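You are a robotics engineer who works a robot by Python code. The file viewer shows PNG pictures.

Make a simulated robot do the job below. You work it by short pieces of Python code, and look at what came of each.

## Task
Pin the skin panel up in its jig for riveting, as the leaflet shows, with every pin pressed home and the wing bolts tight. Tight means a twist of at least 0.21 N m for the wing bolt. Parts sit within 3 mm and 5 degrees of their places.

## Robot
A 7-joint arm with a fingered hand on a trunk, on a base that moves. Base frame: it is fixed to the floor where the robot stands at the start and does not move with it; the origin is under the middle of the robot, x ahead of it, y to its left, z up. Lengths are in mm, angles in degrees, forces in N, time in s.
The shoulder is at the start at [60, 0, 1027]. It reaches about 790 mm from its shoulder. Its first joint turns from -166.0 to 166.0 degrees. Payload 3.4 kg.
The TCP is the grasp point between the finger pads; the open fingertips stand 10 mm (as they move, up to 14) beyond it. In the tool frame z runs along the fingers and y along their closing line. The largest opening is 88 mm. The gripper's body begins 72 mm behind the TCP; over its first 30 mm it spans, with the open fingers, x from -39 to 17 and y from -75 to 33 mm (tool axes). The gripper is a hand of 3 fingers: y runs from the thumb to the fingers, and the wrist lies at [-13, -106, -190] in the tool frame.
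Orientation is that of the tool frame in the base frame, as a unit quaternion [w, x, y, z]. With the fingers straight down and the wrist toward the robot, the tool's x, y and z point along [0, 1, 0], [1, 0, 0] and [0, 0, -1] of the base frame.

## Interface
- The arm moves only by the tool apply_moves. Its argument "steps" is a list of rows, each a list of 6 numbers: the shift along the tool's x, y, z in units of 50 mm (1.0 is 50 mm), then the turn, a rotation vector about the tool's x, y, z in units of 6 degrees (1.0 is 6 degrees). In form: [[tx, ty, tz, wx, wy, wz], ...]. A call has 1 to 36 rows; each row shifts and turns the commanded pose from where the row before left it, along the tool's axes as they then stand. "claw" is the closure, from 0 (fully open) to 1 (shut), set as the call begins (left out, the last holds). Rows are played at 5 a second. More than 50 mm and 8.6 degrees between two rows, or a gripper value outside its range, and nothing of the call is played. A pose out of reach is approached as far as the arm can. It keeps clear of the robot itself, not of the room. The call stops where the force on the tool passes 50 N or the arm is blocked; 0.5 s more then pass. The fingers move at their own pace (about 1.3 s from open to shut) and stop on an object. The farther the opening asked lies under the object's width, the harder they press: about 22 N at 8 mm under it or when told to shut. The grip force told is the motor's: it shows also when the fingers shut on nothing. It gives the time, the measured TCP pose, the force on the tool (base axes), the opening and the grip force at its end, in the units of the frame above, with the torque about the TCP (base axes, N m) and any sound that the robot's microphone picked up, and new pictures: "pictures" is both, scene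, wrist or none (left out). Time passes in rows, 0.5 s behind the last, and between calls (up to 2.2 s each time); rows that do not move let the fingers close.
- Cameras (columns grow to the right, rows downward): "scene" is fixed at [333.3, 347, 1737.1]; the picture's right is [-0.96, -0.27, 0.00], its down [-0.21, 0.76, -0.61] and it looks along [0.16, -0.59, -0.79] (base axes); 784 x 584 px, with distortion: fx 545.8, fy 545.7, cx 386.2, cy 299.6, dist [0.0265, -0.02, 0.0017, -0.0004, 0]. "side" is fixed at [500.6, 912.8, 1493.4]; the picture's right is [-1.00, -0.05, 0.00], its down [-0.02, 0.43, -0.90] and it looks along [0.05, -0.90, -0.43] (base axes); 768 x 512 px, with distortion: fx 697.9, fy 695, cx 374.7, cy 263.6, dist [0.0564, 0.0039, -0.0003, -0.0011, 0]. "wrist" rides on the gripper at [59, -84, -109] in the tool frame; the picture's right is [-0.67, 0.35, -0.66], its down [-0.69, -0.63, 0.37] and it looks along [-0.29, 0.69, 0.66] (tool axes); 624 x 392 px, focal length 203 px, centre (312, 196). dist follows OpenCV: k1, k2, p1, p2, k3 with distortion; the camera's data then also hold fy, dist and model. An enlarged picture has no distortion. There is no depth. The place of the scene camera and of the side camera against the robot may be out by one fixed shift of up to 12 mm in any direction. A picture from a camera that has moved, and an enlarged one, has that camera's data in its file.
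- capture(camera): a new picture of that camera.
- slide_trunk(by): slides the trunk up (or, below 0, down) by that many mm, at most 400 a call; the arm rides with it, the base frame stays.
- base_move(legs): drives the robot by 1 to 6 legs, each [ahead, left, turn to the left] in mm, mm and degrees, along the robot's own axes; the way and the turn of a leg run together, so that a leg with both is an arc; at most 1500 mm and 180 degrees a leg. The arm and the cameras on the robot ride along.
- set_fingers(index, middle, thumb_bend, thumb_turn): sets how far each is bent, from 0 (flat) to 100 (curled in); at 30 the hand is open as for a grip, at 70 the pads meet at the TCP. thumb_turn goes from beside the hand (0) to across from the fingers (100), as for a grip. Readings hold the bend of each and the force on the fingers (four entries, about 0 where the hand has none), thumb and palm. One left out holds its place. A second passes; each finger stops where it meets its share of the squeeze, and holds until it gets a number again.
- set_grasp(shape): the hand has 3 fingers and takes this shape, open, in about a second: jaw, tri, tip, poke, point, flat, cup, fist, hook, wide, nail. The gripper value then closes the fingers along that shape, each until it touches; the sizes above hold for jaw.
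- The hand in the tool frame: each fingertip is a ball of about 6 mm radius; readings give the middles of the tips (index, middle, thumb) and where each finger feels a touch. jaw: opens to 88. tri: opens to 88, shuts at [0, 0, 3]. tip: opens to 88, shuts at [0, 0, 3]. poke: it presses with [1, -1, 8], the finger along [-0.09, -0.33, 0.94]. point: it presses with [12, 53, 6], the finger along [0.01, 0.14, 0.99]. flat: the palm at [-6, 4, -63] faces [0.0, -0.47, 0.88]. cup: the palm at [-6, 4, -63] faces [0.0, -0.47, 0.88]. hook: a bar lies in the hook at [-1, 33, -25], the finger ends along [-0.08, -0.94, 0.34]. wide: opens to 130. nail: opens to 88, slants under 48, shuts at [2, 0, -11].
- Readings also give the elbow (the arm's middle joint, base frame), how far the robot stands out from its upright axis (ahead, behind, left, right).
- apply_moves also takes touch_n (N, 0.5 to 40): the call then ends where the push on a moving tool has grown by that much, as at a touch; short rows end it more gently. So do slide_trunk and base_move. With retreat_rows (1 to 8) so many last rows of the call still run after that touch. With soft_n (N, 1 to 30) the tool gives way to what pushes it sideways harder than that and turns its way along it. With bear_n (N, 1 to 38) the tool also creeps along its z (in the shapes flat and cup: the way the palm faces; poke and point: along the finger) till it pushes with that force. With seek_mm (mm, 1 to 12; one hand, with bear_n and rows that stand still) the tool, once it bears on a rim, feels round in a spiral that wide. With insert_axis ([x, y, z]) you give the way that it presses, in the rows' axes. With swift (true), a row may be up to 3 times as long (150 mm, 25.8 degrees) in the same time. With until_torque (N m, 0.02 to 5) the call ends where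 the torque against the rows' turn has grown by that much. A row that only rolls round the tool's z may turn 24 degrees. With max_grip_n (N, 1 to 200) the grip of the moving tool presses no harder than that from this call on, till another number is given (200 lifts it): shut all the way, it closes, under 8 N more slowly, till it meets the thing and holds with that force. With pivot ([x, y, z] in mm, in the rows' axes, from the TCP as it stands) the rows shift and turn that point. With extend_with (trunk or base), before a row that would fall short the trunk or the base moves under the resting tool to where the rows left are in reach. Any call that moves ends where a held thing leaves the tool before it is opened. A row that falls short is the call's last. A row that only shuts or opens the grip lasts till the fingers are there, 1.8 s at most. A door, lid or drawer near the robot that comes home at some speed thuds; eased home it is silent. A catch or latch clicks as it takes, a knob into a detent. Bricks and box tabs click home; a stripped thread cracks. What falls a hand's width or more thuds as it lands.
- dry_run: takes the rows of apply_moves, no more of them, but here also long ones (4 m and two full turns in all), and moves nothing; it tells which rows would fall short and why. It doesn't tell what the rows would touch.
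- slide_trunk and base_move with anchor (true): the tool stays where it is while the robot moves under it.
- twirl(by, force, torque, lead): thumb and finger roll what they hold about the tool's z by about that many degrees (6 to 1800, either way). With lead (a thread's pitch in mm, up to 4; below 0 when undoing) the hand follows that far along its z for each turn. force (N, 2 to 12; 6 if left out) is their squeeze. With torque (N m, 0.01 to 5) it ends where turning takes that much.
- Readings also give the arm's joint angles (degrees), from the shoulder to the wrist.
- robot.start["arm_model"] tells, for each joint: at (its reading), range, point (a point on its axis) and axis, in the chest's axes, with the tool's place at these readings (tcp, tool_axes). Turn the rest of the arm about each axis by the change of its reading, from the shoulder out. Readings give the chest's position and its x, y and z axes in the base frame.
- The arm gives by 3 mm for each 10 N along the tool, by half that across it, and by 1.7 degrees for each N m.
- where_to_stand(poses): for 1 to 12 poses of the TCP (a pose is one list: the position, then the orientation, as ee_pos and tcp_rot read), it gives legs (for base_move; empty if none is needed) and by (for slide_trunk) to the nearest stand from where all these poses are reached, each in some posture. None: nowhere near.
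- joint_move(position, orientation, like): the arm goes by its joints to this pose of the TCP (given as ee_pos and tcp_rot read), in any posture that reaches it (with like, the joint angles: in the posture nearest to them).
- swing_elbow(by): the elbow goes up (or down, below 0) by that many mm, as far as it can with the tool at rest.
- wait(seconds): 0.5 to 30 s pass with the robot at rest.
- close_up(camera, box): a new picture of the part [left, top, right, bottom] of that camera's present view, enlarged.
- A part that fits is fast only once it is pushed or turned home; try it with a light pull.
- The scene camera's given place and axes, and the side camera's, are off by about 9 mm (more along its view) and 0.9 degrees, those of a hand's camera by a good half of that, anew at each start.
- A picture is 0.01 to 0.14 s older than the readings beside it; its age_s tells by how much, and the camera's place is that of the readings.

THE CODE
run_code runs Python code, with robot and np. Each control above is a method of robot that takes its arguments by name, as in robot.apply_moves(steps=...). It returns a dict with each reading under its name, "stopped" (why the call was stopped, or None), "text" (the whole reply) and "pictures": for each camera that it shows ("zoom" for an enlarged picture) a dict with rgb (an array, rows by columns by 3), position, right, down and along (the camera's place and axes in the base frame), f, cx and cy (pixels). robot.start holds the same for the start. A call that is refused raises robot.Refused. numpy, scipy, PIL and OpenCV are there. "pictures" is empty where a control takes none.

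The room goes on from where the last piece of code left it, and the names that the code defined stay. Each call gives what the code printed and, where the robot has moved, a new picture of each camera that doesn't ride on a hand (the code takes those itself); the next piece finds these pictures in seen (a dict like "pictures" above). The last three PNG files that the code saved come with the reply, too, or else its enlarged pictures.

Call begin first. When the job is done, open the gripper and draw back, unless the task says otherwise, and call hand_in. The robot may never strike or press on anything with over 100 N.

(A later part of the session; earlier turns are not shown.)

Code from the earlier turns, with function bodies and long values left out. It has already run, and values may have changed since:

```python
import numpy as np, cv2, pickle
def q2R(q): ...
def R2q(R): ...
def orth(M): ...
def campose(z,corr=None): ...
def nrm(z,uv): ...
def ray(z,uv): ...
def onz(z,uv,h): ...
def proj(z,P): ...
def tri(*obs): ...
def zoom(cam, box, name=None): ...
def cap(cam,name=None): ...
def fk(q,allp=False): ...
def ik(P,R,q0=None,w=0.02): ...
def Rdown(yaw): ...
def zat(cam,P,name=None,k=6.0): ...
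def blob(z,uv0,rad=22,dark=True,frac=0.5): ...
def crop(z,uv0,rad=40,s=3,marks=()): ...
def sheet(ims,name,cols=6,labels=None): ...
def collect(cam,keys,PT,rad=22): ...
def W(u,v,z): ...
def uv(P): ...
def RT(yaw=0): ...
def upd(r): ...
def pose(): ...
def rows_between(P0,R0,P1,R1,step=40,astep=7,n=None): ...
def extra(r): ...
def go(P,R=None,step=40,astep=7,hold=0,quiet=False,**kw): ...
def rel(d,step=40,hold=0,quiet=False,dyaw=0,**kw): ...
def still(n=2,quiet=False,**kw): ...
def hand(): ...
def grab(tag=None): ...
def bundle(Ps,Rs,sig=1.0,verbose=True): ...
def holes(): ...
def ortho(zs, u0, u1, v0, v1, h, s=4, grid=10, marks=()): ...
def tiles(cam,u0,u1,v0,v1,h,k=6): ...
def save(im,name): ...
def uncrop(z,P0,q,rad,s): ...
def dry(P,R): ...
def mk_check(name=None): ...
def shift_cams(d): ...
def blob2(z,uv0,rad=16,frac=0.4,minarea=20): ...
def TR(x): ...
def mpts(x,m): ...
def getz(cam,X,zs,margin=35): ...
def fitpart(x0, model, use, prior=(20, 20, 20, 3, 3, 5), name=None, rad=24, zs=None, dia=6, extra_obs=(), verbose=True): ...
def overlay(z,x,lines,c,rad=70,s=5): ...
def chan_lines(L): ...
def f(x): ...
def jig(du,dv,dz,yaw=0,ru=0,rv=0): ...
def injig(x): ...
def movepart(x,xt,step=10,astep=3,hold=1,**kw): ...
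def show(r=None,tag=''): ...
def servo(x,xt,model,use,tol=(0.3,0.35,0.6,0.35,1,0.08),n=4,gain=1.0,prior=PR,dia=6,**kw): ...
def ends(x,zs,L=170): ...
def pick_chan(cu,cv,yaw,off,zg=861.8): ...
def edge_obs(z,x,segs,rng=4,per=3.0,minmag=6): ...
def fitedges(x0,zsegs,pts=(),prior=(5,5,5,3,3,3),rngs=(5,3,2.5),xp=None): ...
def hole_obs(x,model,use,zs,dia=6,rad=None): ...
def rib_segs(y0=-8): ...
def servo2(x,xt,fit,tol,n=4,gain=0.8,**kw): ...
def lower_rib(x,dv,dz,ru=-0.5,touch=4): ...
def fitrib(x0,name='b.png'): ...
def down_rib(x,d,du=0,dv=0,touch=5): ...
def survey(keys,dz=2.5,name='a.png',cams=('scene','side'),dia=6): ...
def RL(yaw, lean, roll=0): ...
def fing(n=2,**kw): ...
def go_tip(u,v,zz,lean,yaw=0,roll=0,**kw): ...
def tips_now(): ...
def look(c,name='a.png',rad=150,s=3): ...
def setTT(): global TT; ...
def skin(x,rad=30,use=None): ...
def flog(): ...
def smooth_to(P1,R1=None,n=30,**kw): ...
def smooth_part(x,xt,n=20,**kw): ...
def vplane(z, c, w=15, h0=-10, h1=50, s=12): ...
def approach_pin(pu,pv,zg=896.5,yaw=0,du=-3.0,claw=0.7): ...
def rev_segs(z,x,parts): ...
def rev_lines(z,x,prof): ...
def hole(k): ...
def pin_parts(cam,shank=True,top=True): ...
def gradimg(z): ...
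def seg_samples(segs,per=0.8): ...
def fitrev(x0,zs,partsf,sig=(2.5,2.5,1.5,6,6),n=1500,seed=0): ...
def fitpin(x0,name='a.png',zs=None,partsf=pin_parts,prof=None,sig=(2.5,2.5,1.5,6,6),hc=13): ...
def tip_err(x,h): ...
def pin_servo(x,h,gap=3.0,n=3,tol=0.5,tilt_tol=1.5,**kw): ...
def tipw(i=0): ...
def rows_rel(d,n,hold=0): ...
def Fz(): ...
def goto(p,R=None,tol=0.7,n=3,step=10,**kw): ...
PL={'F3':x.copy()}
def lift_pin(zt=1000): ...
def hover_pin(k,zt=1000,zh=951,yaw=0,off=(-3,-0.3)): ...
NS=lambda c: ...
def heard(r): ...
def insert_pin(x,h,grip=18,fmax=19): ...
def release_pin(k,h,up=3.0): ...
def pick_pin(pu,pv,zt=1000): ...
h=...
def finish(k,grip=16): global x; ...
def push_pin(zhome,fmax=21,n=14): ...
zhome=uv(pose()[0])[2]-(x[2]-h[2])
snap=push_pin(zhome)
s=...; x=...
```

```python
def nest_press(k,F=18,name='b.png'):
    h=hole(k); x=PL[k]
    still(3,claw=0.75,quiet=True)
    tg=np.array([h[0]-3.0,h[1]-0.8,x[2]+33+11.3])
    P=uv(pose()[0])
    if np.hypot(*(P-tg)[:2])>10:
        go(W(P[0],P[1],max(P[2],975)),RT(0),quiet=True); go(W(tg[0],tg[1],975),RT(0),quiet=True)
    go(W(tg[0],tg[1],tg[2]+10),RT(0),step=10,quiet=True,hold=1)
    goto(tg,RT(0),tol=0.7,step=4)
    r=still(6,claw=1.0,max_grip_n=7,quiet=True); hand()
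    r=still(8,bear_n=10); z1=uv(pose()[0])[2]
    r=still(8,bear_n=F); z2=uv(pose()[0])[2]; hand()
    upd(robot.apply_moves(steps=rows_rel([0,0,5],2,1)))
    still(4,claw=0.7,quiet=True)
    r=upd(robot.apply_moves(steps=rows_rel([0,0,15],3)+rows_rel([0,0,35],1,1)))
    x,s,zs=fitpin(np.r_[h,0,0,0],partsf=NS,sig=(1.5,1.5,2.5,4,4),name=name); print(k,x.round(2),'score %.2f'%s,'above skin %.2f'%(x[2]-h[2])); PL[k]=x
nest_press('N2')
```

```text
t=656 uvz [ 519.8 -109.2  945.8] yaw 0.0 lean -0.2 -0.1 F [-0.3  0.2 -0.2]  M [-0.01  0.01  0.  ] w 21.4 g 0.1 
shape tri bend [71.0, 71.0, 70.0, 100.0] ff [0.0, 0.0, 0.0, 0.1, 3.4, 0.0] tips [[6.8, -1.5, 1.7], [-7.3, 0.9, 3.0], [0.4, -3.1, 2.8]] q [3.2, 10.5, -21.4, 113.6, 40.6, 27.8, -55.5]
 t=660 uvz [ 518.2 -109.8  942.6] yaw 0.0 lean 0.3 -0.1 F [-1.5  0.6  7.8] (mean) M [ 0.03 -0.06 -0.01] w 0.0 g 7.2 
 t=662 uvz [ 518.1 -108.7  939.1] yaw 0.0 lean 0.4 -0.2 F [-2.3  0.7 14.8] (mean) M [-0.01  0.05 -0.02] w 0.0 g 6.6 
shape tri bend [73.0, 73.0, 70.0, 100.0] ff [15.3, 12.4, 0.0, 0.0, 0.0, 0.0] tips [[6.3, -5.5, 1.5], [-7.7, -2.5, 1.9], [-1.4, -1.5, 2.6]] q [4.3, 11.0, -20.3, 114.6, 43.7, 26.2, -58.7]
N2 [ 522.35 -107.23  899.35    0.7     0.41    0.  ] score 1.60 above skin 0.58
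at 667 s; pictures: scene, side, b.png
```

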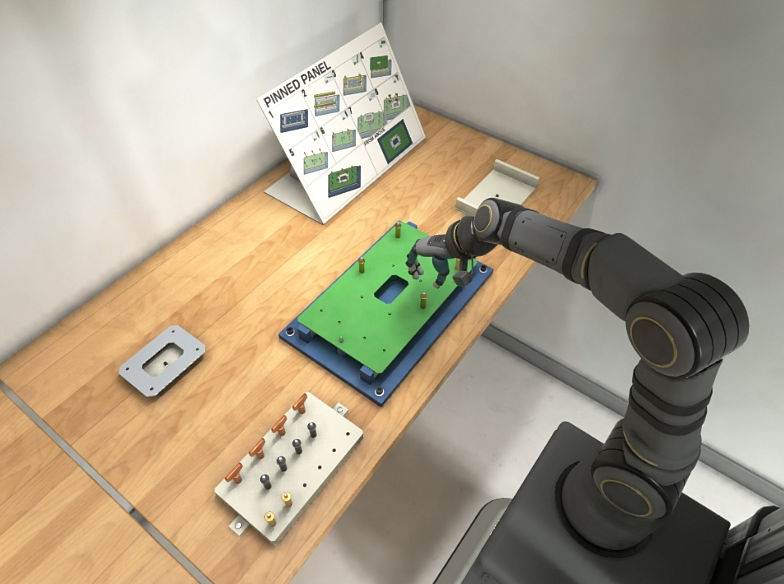

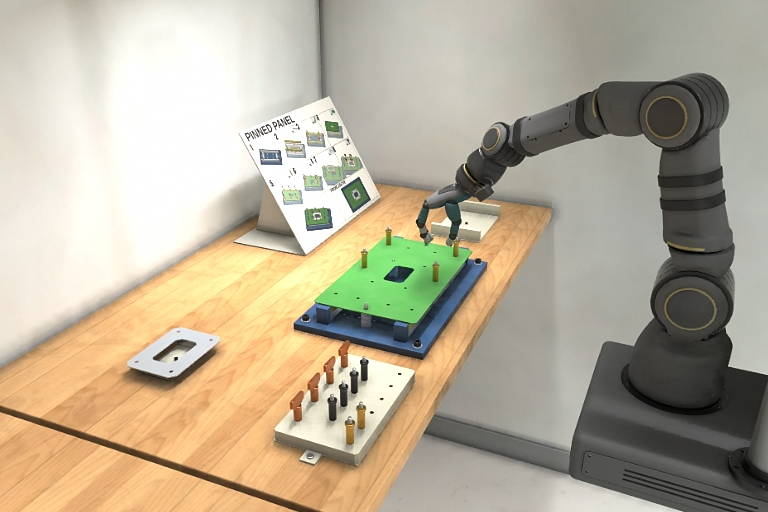

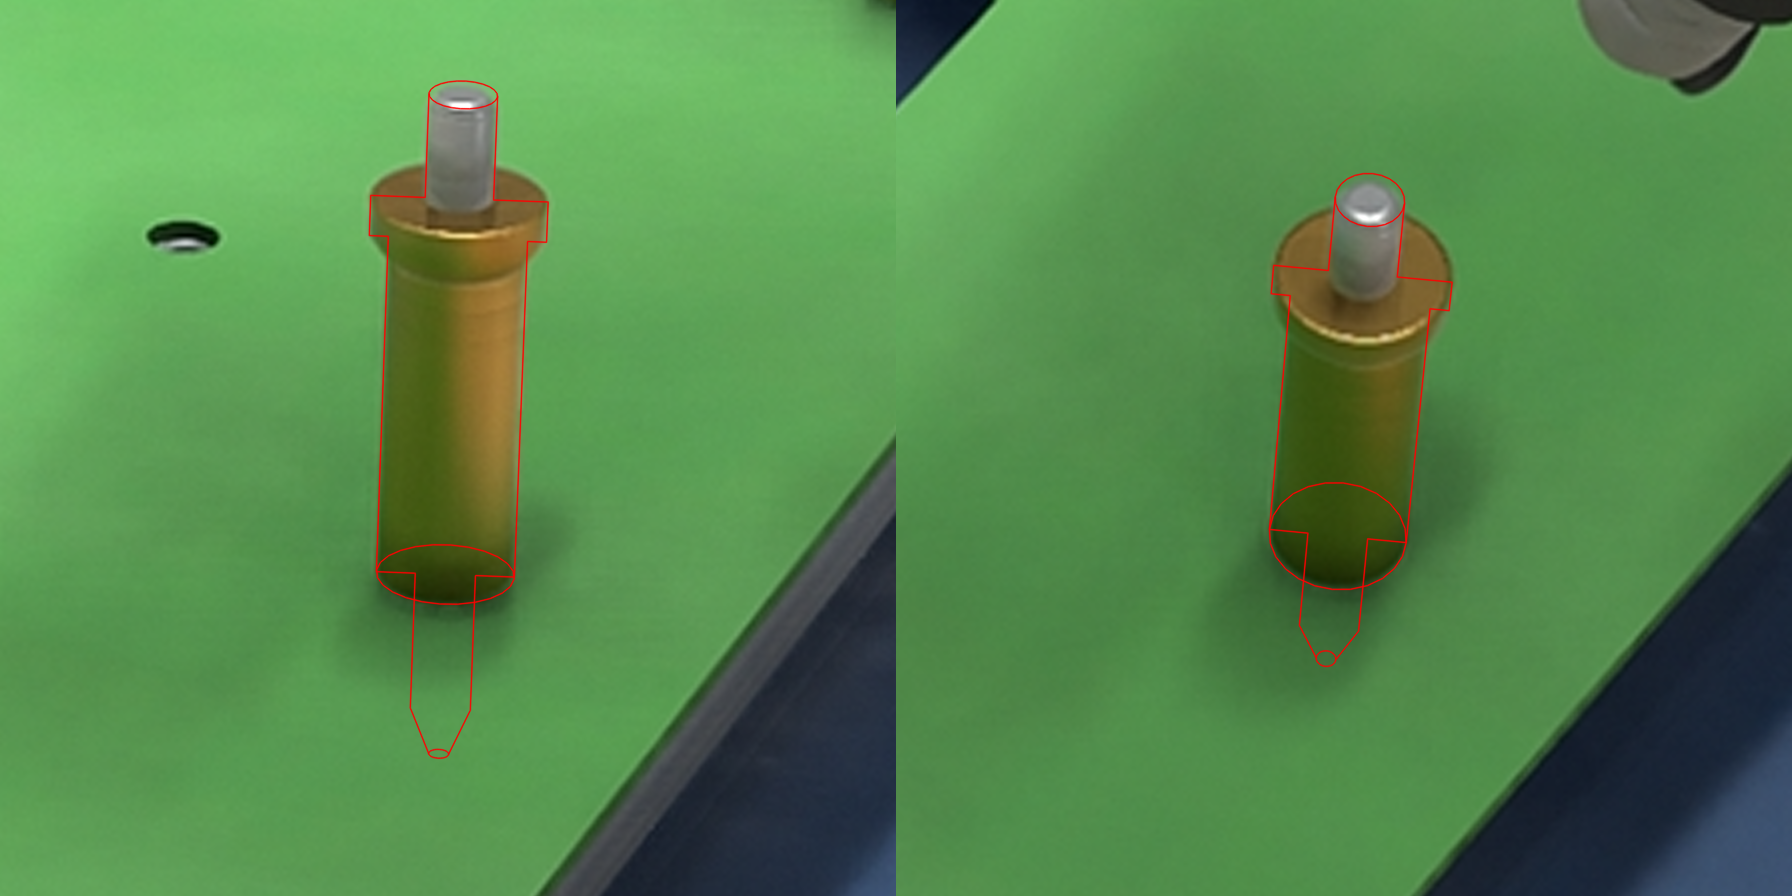

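```python
def pick_pin(pu,pv,zt=1000,du=-2.3,dv=-1.0):
    x,s,_=fitpin(np.array([pu,pv,870,0,0,0]),name=None,partsf=NS,sig=(1.0,1.0,1,2,2)); c=uv(mpts(x,[0,0,22])); print('rack pin',x.round(2),'score %.2f'%s,c.round(2))
    if np.hypot(c[0]-pu,c[1]-pv)<1.2: pu,pv=(c[0]+pu)/2,(c[1]+pv)/2
    P=uv(pose()[0])
    if P[2]<zt-8: go(W(P[0],P[1],zt),quiet=True)
    go(W(pu+du,pv+dv,zt),RT(0),quiet=True,claw=0.7)
    r=approach_pin(pu,pv+dv,du=du)
    if r['stopped']: return False
    tg=np.array([pu+du,pv+dv,896.0])
    for t in range(3):
        for i in range(3):
            e=uv(pose()[0])-tg
            if abs(e[1])<0.45 and abs(e[0])<0.8 and abs(e[2])<1.0: break
            go(W(*tg),RT(0),step=2,hold=1,quiet=True)
        r=still(8,claw=1.0,max_grip_n=6,quiet=True)
        r=still(4,claw=1.0,max_grip_n=10); hand()
        ff=r['finger forces']; b=r['bend']
        if min(ff[0],ff[1])>=1.0 and ff[4]>=3 and abs(b[0]-b[1])<=1.5: break
        print('uneven grip'); still(4,claw=0.7,quiet=True); tg[1]+=-0.7*np.sign(b[0]-b[1])
    else: return False
    lift_pin(zt); return True
def insert_pin(x,h,grip=15,fmax=19):
    zhome=uv(pose()[0])[2]-(x[2]-h[2]); print('zhome %.1f'%zhome)
    d=x[2]-h[2]-5
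    r=upd(robot.apply_moves(steps=rows_rel([0,0,-d],int(d/1.5)+1),touch_n=4)); show()
    dep=uv(pose()[0])[2]-zhome
    if dep>12.5: print('stopped high',dep); return False
    r=still(3,claw=1.0,max_grip_n=grip,quiet=True)
    snap=push_pin(zhome,fmax=fmax,n=16)
    if snap: seat()
    return snap
def seat(F=14.5):
    z0=uv(pose()[0])[2]
    for i in range(5):
        if Fz()[2]>F: break
        r=upd(robot.apply_moves(steps=rows_rel([0,0,-1.3],2,2))); print('  seat dz %.1f'%(uv(pose()[0])[2]-z0),Fz().round(1),r['bend'][:3],heard(r))
        if uv(pose()[0])[2]-z0<-2.2 or np.hypot(*Fz()[:2])>5: break
if pick_pin(481.0,317.2):
    x,h=hover_pin('F1',off=(-2,-1))
    x=pin_servo(x,h)
```

```text
rack pin [480.78 317.16 870.29  -0.11  -0.31   0.  ] score 2.09 [480.66 317.2  892.29]
 t=677 uvz [479.3 315.6 896.1] yaw 0.0 lean 0.6 -0.1 F [ 0.1  0.  -0.5]  M [0.03 0.   0.  ] w 27.8 g 0.0 
 t=682 uvz [478.5 314.4 895.3] yaw -0.1 lean -0.1 -0.1 F [ 0.6 -1.   0.3] (mean) M [-0.01 -0.04 -0.02] w 1.3 g 9.8 
shape tri bend [67.0, 69.0, 70.0, 100.0] ff [4.7, 7.7, 0.0, 0.0, 9.5, 0.1] tips [[7.0, 8.6, 3.3], [-6.7, 5.1, 4.0], [0.5, -6.7, 2.8]] q [-36.4, 23.6, 10.3, 105.3, -55.2, 36.0, 85.9]
uneven grip
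 t=693 uvz [477.2 318.2 895.6] yaw 0.0 lean 0.0 0.0 F [ 0.3  0.1 -0.1] (mean) M [-0.03  0.01  0.02] w 2.9 g 7.1 
shape tri bend [70.0, 67.0, 69.0, 100.0] ff [1.9, 5.9, 0.0, 0.0, 6.5, 0.0] tips [[6.9, 5.5, 3.1], [-7.8, 9.2, 2.9], [0.2, -8.0, 2.1]] q [-36.6, 23.8, 10.4, 104.9, -55.0, 36.3, 85.9]
uneven grip
 t=701 uvz [479.6 315.3 894.6] yaw 0.0 lean 0.0 0.0 F [-0.7 -0.1  0. ] (mean) M [-0.02  0.02 -0.01] w 1.6 g 7.5 
shape tri bend [71.0, 67.0, 70.0, 100.0] ff [3.7, 6.6, 0.0, 0.0, 6.7, 0.0] tips [[7.0, 3.8, 3.2], [-7.7, 10.0, 3.1], [1.1, -6.5, 2.0]] q [-36.5, 24.0, 10.3, 105.0, -55.1, 36.0, 85.9]
uneven grip
at 703 s; pictures: scene, side, 1217_zoom.png, 1218_zoom.png
```

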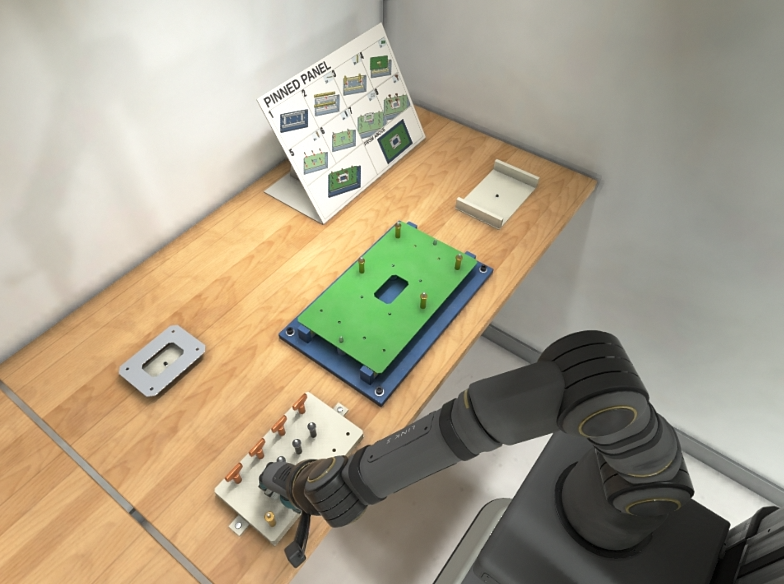

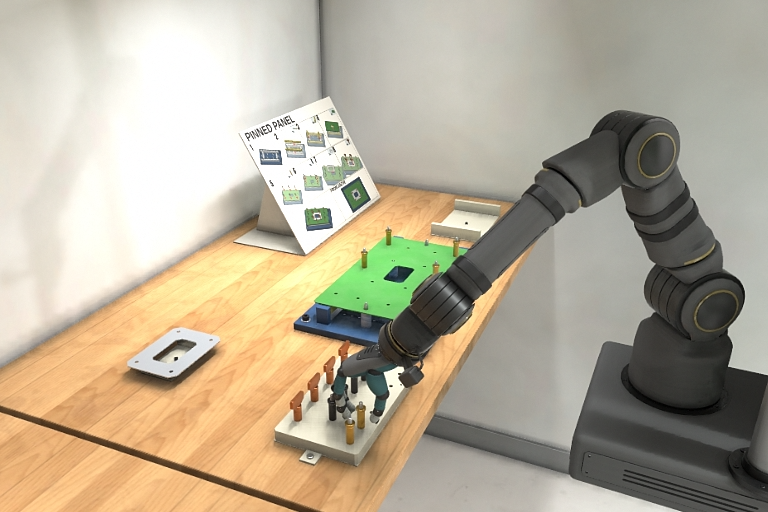

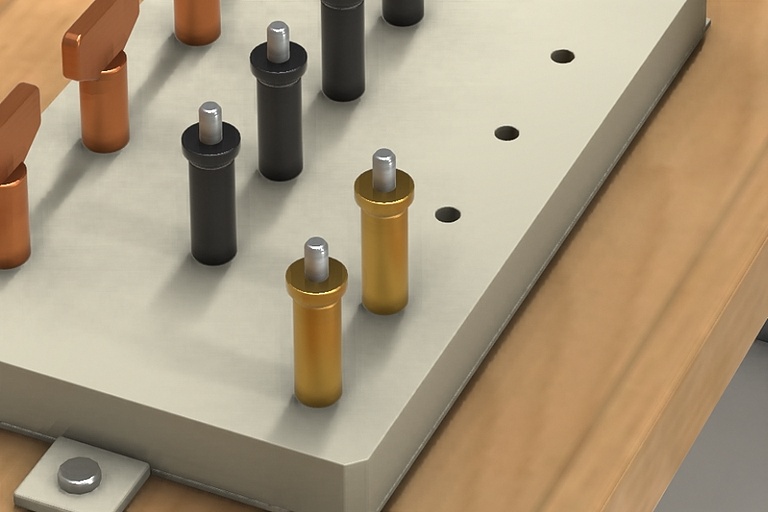

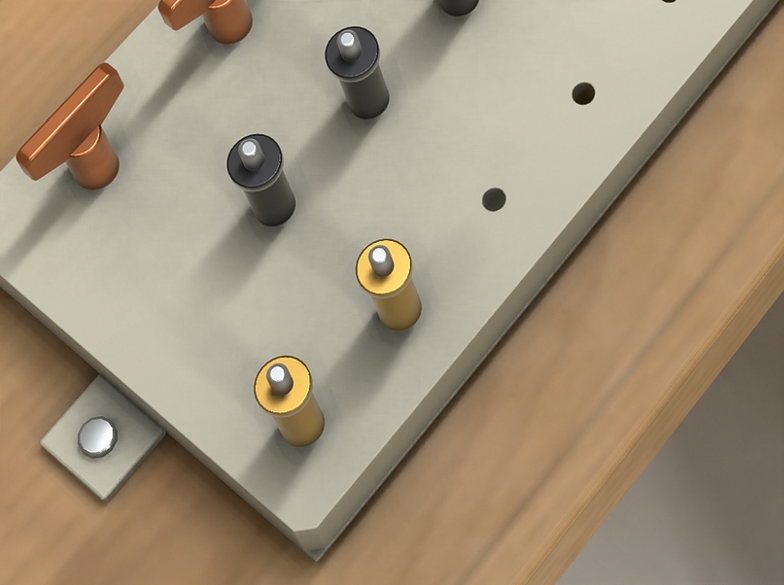

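```python
show(); 
tg=np.array([480.8-2.2,317.2-1.0,896.0])
e=tg-uv(pose()[0]); print(e)
if np.abs(e).max()>0.9: go(W(*tg),RT(0),step=2,hold=2)
still(2,max_grip_n=10)
r=upd(robot.set_fingers(index=66,middle=66,thumb_bend=63)); hand()
r=upd(robot.set_fingers(index=69,middle=69,thumb_bend=66)); hand()
r=upd(robot.set_fingers(thumb_bend=74)); hand()
r=still(3); hand(); print(r.get('touch'))
zs=look(W(481,317,895),rad=140,s=3)
```

```text
t=703 uvz [479.8 315.4 894.7] yaw 0.0 lean -0.0 0.2 F [-0.2  0.2 -0. ] (mean) M [-0.01 -0.01  0.03] w 24.1 g 0.0 
[-1.23  0.84  1.3 ]
 t=704 uvz [478.6 317.2 895.1] yaw 0.0 lean 0.0 0.0 F [ 0.4  0.3 -0.1] (mean) M [0.02 0.03 0.03] w 24.1 g 0.0 
 t=704 uvz [478.7 317.2 895.3] yaw 0.0 lean 0.0 0.0 F [ 0.3  0.  -0.1] (mean) M [-0.01  0.01 -0.02] w 24.1 g 0.0 
shape fingers bend [65.0, 66.0, 63.0, 100.0] ff [0.1, 0.1, 0.0, 0.0, 0.1, 0.1] tips [[4.9, 10.8, 4.9], [-8.7, 10.8, 3.2], [1.0, -14.9, 3.2]] q [-36.6, 23.7, 10.4, 105.1, -55.0, 36.2, 85.8]
shape fingers bend [67.0, 69.0, 66.0, 100.0] ff [0.1, 1.2, 0.0, 0.0, 1.1, 0.0] tips [[5.2, 9.5, 4.4], [-8.7, 6.8, 2.0], [0.1, -10.4, 2.6]] q [-36.6, 23.7, 10.4, 105.1, -55.0, 36.2, 85.8]
shape fingers bend [67.0, 67.0, 68.0, 100.0] ff [1.8, 1.4, 0.0, 0.1, 2.9, 0.0] tips [[5.1, 8.4, 3.7], [-9.8, 8.7, 4.7], [0.2, -7.6, 2.6]] q [-36.7, 23.8, 10.4, 104.9, -55.0, 36.3, 85.9]
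 t=709 uvz [478.7 319.3 896.2] yaw 0.0 lean 0.0 0.0 F [ 0.4 -0.  -0.1] (mean) M [ 0.01  0.01 -0.01] w 1.7 g 3.2 
shape fingers bend [67.0, 67.0, 68.0, 100.0] ff [1.9, 1.5, 0.0, 0.0, 2.9, 0.0] tips [[5.1, 8.4, 3.7], [-9.8, 8.7, 4.7], [0.2, -7.6, 2.6]] q [-36.7, 23.8, 10.4, 105.0, -55.0, 36.2, 85.9]
[[1.9, 4.8, 3.6], [-5.7, 5.5, 4.4], [-1.9, -3.1, 2.6]]
at 709 s; pictures: scene, side, a.png
```

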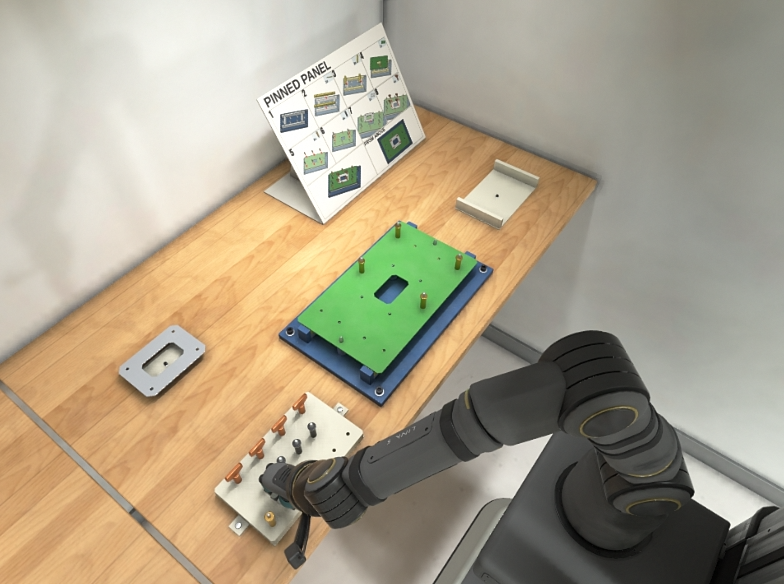

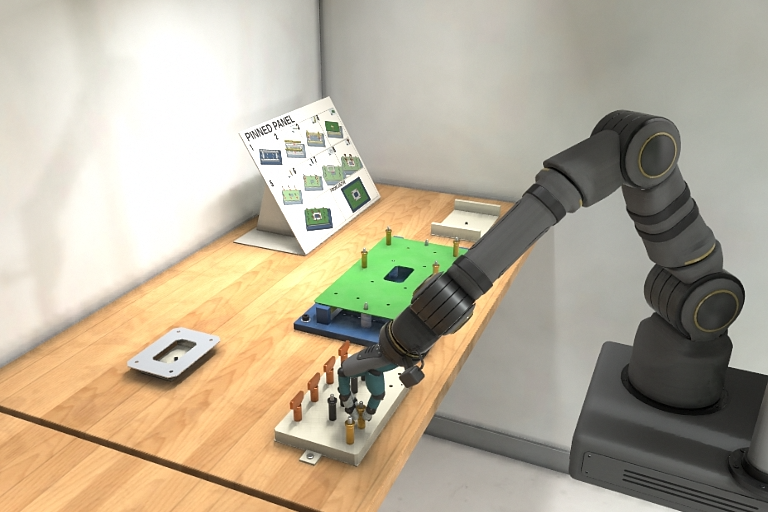

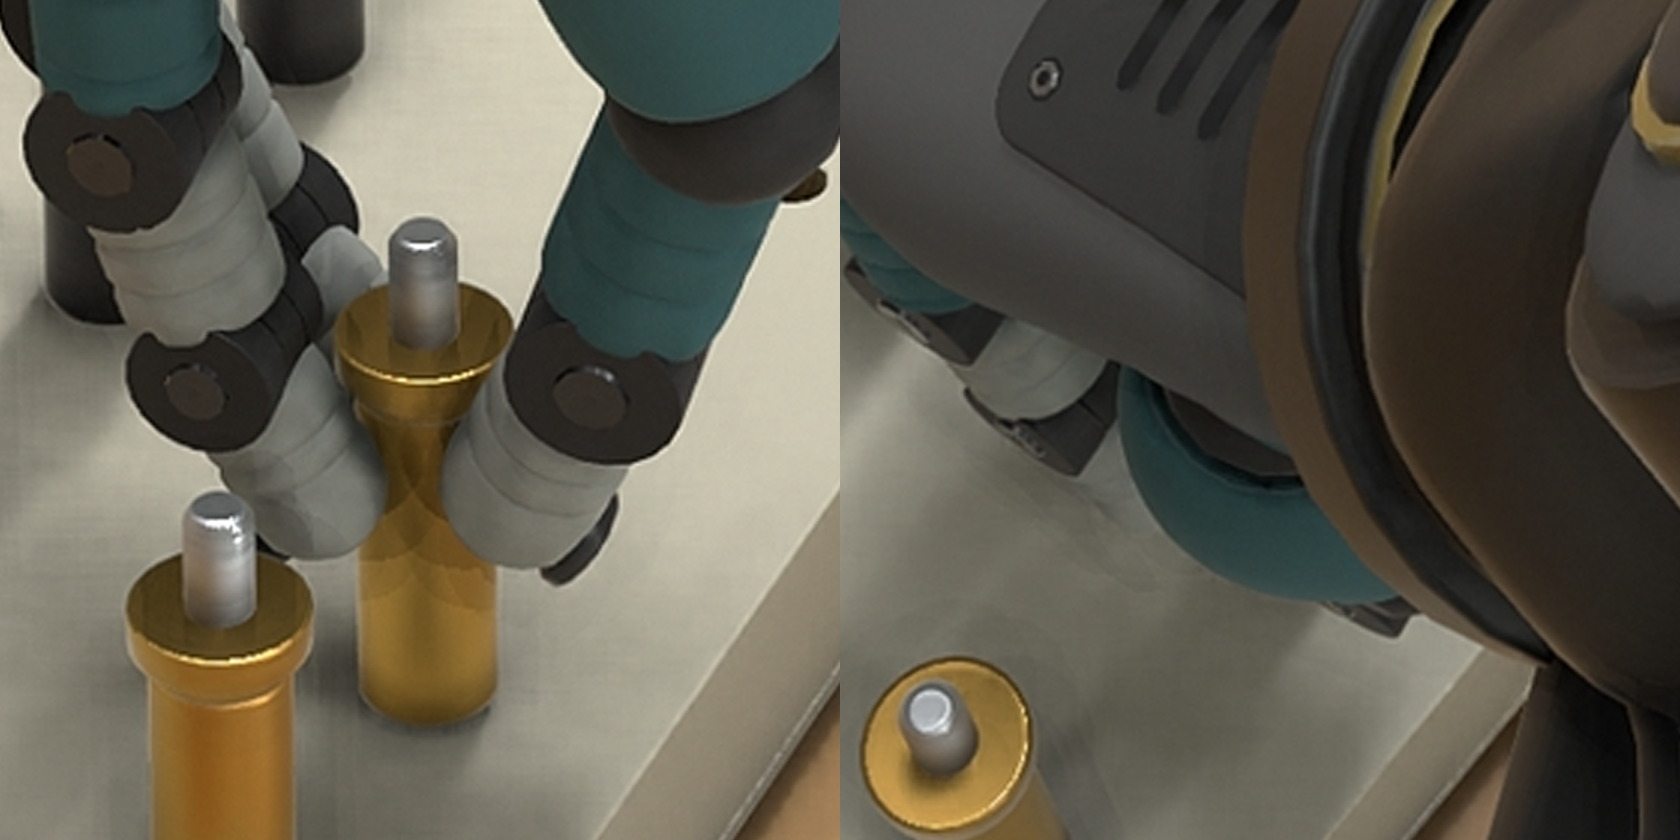

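```python
r=upd(robot.set_fingers(index=71,middle=71,thumb_bend=76)); hand(); show()
r=still(3); hand(); print(r.get('touch'))
```

```text
shape fingers bend [69.0, 68.0, 68.0, 100.0] ff [4.4, 5.6, 0.0, 0.0, 7.9, 0.0] tips [[5.6, 7.6, 2.4], [-9.3, 8.1, 3.0], [0.9, -6.8, 2.2]] q [-36.7, 23.8, 10.4, 105.0, -55.0, 36.2, 85.9]
 t=710 uvz [478.7 319.3 896.1] yaw 0.0 lean 0.0 0.0 F [ 0.3 -0.2  0.2] (mean) M [ 0.02 -0.02 -0.02] w 0.0 g 8.8 
 t=710 uvz [478.7 319.3 896.1] yaw 0.0 lean 0.0 0.0 F [ 0.2 -0.2  0.2] (mean) M [ 0.02 -0.02 -0.03] w 0.0 g 8.5 
shape fingers bend [69.0, 68.0, 68.0, 100.0] ff [4.4, 5.6, 0.0, 0.0, 7.8, 0.0] tips [[5.6, 7.6, 2.4], [-9.3, 8.1, 3.0], [0.9, -6.8, 2.2]] q [-36.7, 23.8, 10.4, 105.0, -55.0, 36.2, 85.9]
[[1.4, 4.3, 3.0], [-5.6, 3.9, 4.6], [-0.2, -2.6, 2.1]]
at 710 s; pictures: scene, side
```

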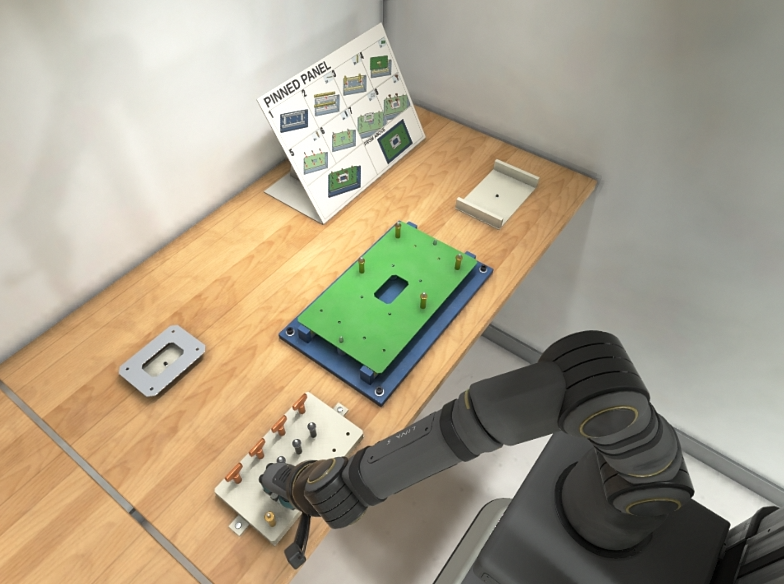

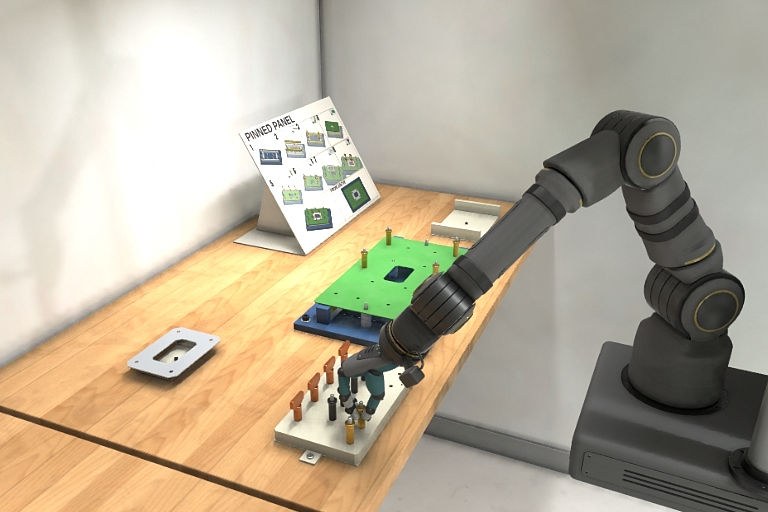

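```python
lift_pin()
x,h=hover_pin('F1',off=(-2.5,0.5))
x=pin_servo(x,h)
```

```text
t=713 uvz [477.1 317.5 999.2] yaw 0.0 lean -0.0 0.2 F [ 0.1  0.  -1.5]  M [ 0.02 -0.    0.  ] w 0.0 g 9.6 
shape fingers bend [69.0, 68.0, 68.0, 100.0] ff [4.5, 6.0, 0.0, 0.0, 7.5, 0.0] tips [[5.6, 7.6, 2.4], [-9.3, 8.1, 3.0], [0.9, -6.8, 2.2]] q [-32.4, 14.7, 15.1, 97.2, -40.7, 48.1, 67.8]
 t=718 uvz [666.2  17.6 950.7] yaw 0.0 lean -0.2 -0.1 F [ 0.1  0.1 -0.6] (mean) M [ 0.04  0.01 -0.02] w 0.0 g 9.0 
pin [669.46  17.23 925.35   2.22   3.22   0.  ] score 1.77 tip err [-3.31 -0.25 10.17]
shape fingers bend [70.0, 68.0, 68.0, 100.0] ff [4.6, 6.7, 0.1, 0.0, 7.2, 0.0] tips [[6.2, 5.6, 3.3], [-9.3, 8.1, 3.0], [0.9, -6.8, 2.2]] q [9.9, 34.0, 12.3, 78.5, -10.0, 31.5, 4.0]
tip err [0.61 0.06 3.79] tilt [-0.1 -0.2] score 1.59 
tip err [0.14 0.67 3.55] tilt [-0.  -0.1] score 1.60 
tip err [-0.2   0.93  2.7 ] tilt [-0.1 -0.1] score 1.60
at 720 s; pictures: scene, side, a.png
```

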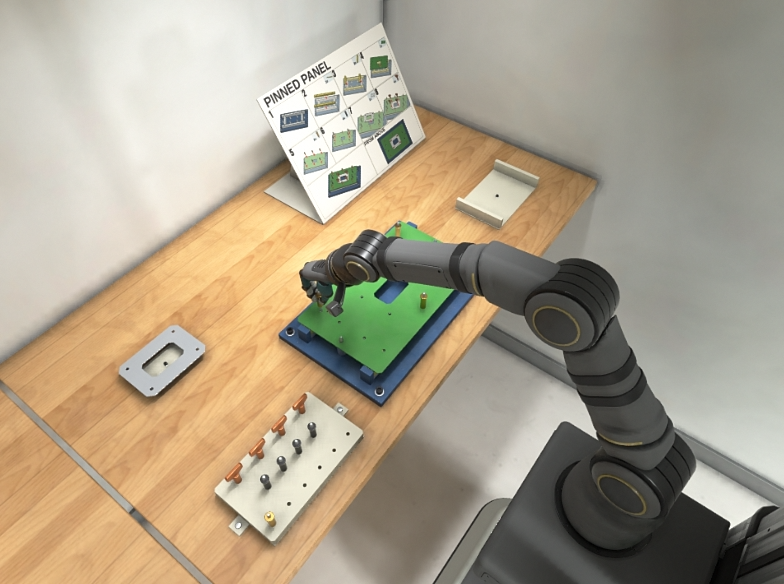

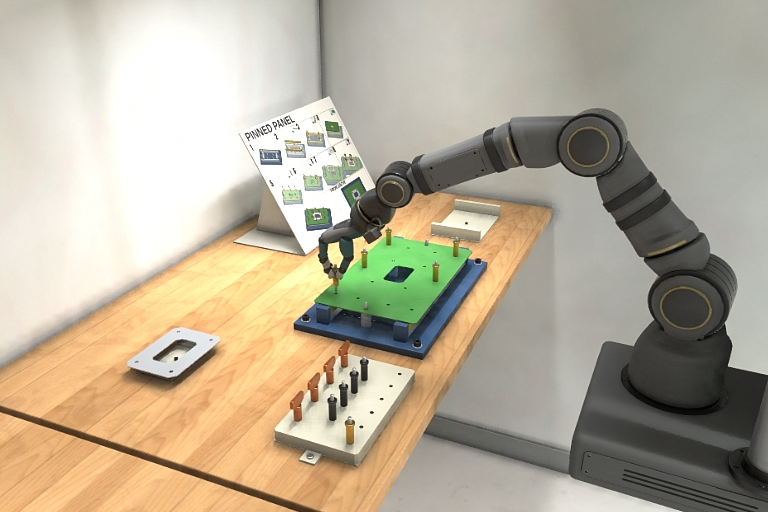

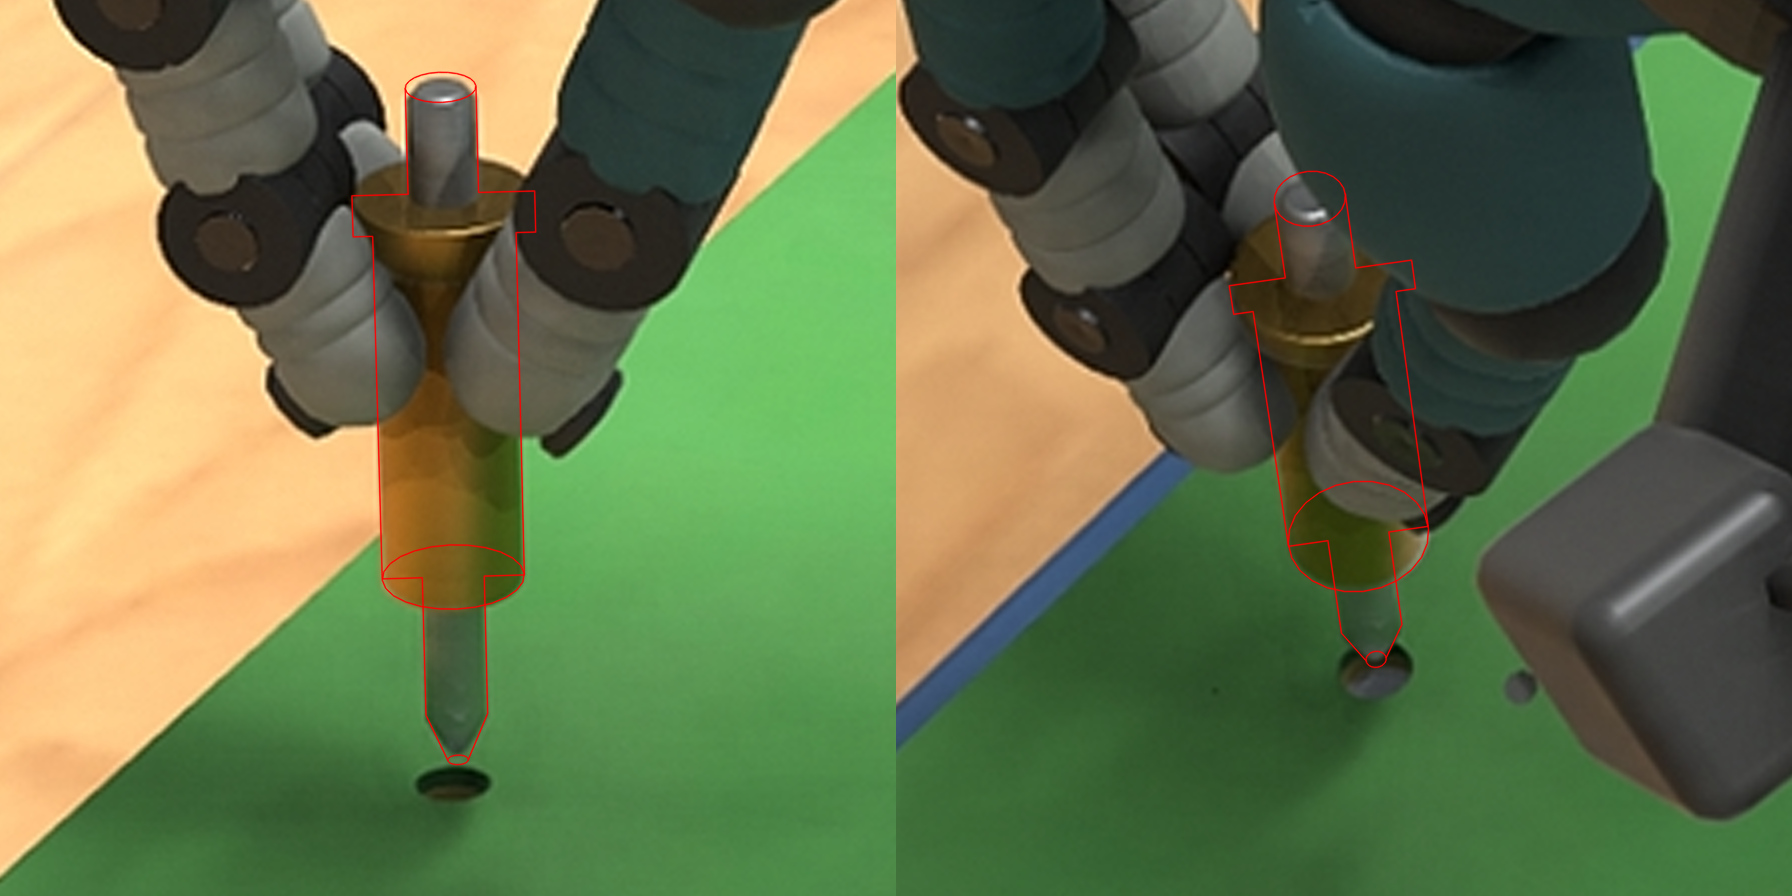

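```python
def insert_pin(x,h,fmax=19):
    zhome=uv(pose()[0])[2]-(x[2]-h[2]); print('zhome %.1f'%zhome)
    te=tip_err(x,h); d=x[2]-h[2]-5
    r=upd(robot.apply_moves(steps=rows_rel([-te[0]*0.8,-te[1]*0.8,-1.5],1)+rows_rel([0,0,-d+1.5],int(d/1.5)),touch_n=4)); show()
    dep=uv(pose()[0])[2]-zhome
    if dep>12.5: print('stopped high',dep); return False
    still(1,max_grip_n=16,quiet=True); r=upd(robot.set_fingers(index=73,middle=73,thumb_bend=80)); hand(); still(2,quiet=True)
    snap=push_pin(zhome,fmax=fmax,n=16)
    if snap: seat()
    return snap
def release_pin(k,h,up=3.0):
    upd(robot.apply_moves(steps=rows_rel([0,0,up],2,1))); show()
    upd(robot.set_fingers(index=57,middle=57,thumb_bend=57)); hand()
    r=upd(robot.apply_moves(steps=rows_rel([0,0,30],10),touch_n=4)); show()
    if r['stopped']: return None
    upd(robot.apply_moves(steps=rows_rel([0,0,45],2,1)))
    x,s,zs=fitpin(np.r_[h,0,0,0],partsf=NS,sig=(1.5,1.5,2.5,4,4),name='b.png'); print(k,x.round(2),'score %.2f'%s,'above skin %.2f'%(x[2]-h[2])); PL[k]=x
    return x
def finish(k):
    global x
    snap=insert_pin(x,h); print('snap',snap); show()
    if snap: release_pin(k,h)
    else:
        x,s,zs=fitpin(np.r_[h+[0,0,2],0,0,0],partsf=NS,sig=(1.5,1.5,3,4,4)); print(x.round(2),s,'above skin',x[2]-h[2])
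    return snap
finish('F1')
```

```text
zhome 923.9
 t=722 uvz [668.4  19.8 935.2] yaw 0.1 lean 2.9 -1.8 F [ 0.2 -0.3  1.1]  M [ 0.01  0.   -0.03] w 0.0 g 9.6 STOP:stopped in row 9: the force on the tool changed by as much as was asked; the commanded pose now lies on the row's line, as far along as the tool got
shape fingers bend [70.0, 69.0, 69.0, 100.0] ff [7.5, 7.4, 0.0, 0.1, 11.3, 0.0] tips [[5.1, 7.0, 1.4], [-10.0, 8.4, 3.3], [1.7, -5.1, 1.1]] q [7.2, 33.3, 9.2, 83.7, -12.8, 23.6, 7.2]
  left 9.5 [668.7  19.3] F [-0.3  0.6  1.9] [7.8, 7.6] 11.6 [70.0, 69.0, 69.0] [] 
  left 9.8 [667.1  18.7] F [0.4 0.2 4. ] [8.1, 7.9] 11.5 [70.0, 69.0, 69.0] [] 
  left 7.4 [667.6  18.6] F [-0.   0.5  3.5] [8.3, 7.9] 11.4 [70.0, 69.0, 69.0] [] 
  left 6.1 [668.   19.3] F [-0.2  1.4  3.6] [8.1, 7.9] 11.7 [70.0, 69.0, 69.0] [] 
  left 6.4 [668.5  18.8] F [-0.4  1.1  5.5] [8.3, 8.1] 12.1 [70.0, 69.0, 69.0] [] 
  left 4.5 [668.4  19.3] F [-0.3  1.8  7.5] [9.2, 8.1] 12.3 [70.0, 69.0, 69.0] [] 
  left 4.9 [667.6  19.2] F [-0.3  1.4  9.2] [8.9, 8.3] 12.6 [70.0, 69.0, 69.0] [] 
  left 2.2 [668.9  19.4] F [-0.3  1.  10.9] [9.0, 9.4] 12.5 [71.0, 69.0, 69.0] [] 
  left 3.3 [668.   20.1] F [-0.6  0.9 11.1] [9.7, 11.1] 11.9 [71.0, 68.0, 72.0] [] 
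  left 1.5 [669.3  19.8] F [-0.6  1.7 13.5] [10.4, 11.9] 12.7 [71.0, 68.0, 72.0] [] 
  left -1.2 [666.8  20.1] F [-0.5  1.  13.3] [10.8, 12.5] 12.4 [71.0, 69.0, 72.0] ['heard: snap'] 
  seat dz -0.4 [-0.8  0.8 11. ] [71.0, 69.0, 72.0] []
  seat dz -2.0 [-1.   1.  12.8] [71.0, 69.0, 72.0] []
  seat dz -2.0 [-1.6  1.9 13.2] [71.0, 69.0, 72.0] []
  seat dz -2.4 [-1.9  2.  15.4] [71.0, 69.0, 72.0] []
snap True
 t=738 uvz [669.6  20.5 920.3] yaw 0.1 lean 3.5 -2.0 F [-1.9  2.  15.4] (mean) M [-0.  -0.1  0. ] w 0.0 g 19.0 
 t=739 uvz [669.5  20.5 920.5] yaw 0.2 lean 3.2 -2.0 F [-0.6  2.2 12.5]  M [-0.01 -0.08  0.04] w 0.0 g 18.4 
shape fingers bend [57.0, 56.0, 54.0, 100.0] ff [0.0, 0.0, 0.1, 0.0, 0.0, 0.0] tips [[5.4, 20.3, 2.6], [-10.5, 20.7, 2.9], [-2.0, -22.4, 2.7]] q [6.7, 35.3, 8.3, 84.0, -13.3, 21.7, 7.5]
 t=743 uvz [668.5  18.  944. ] yaw 0.1 lean 2.5 -2.2 F [-0.9  0.4 -0.2]  M [ 0.   -0.01  0.03] w 28.3 g 0.1 
F1 [672.17  18.08 899.75   2.32   0.65   0.  ] score 1.78 above skin 0.53
at 744 s; pictures: scene, side, b.png
```

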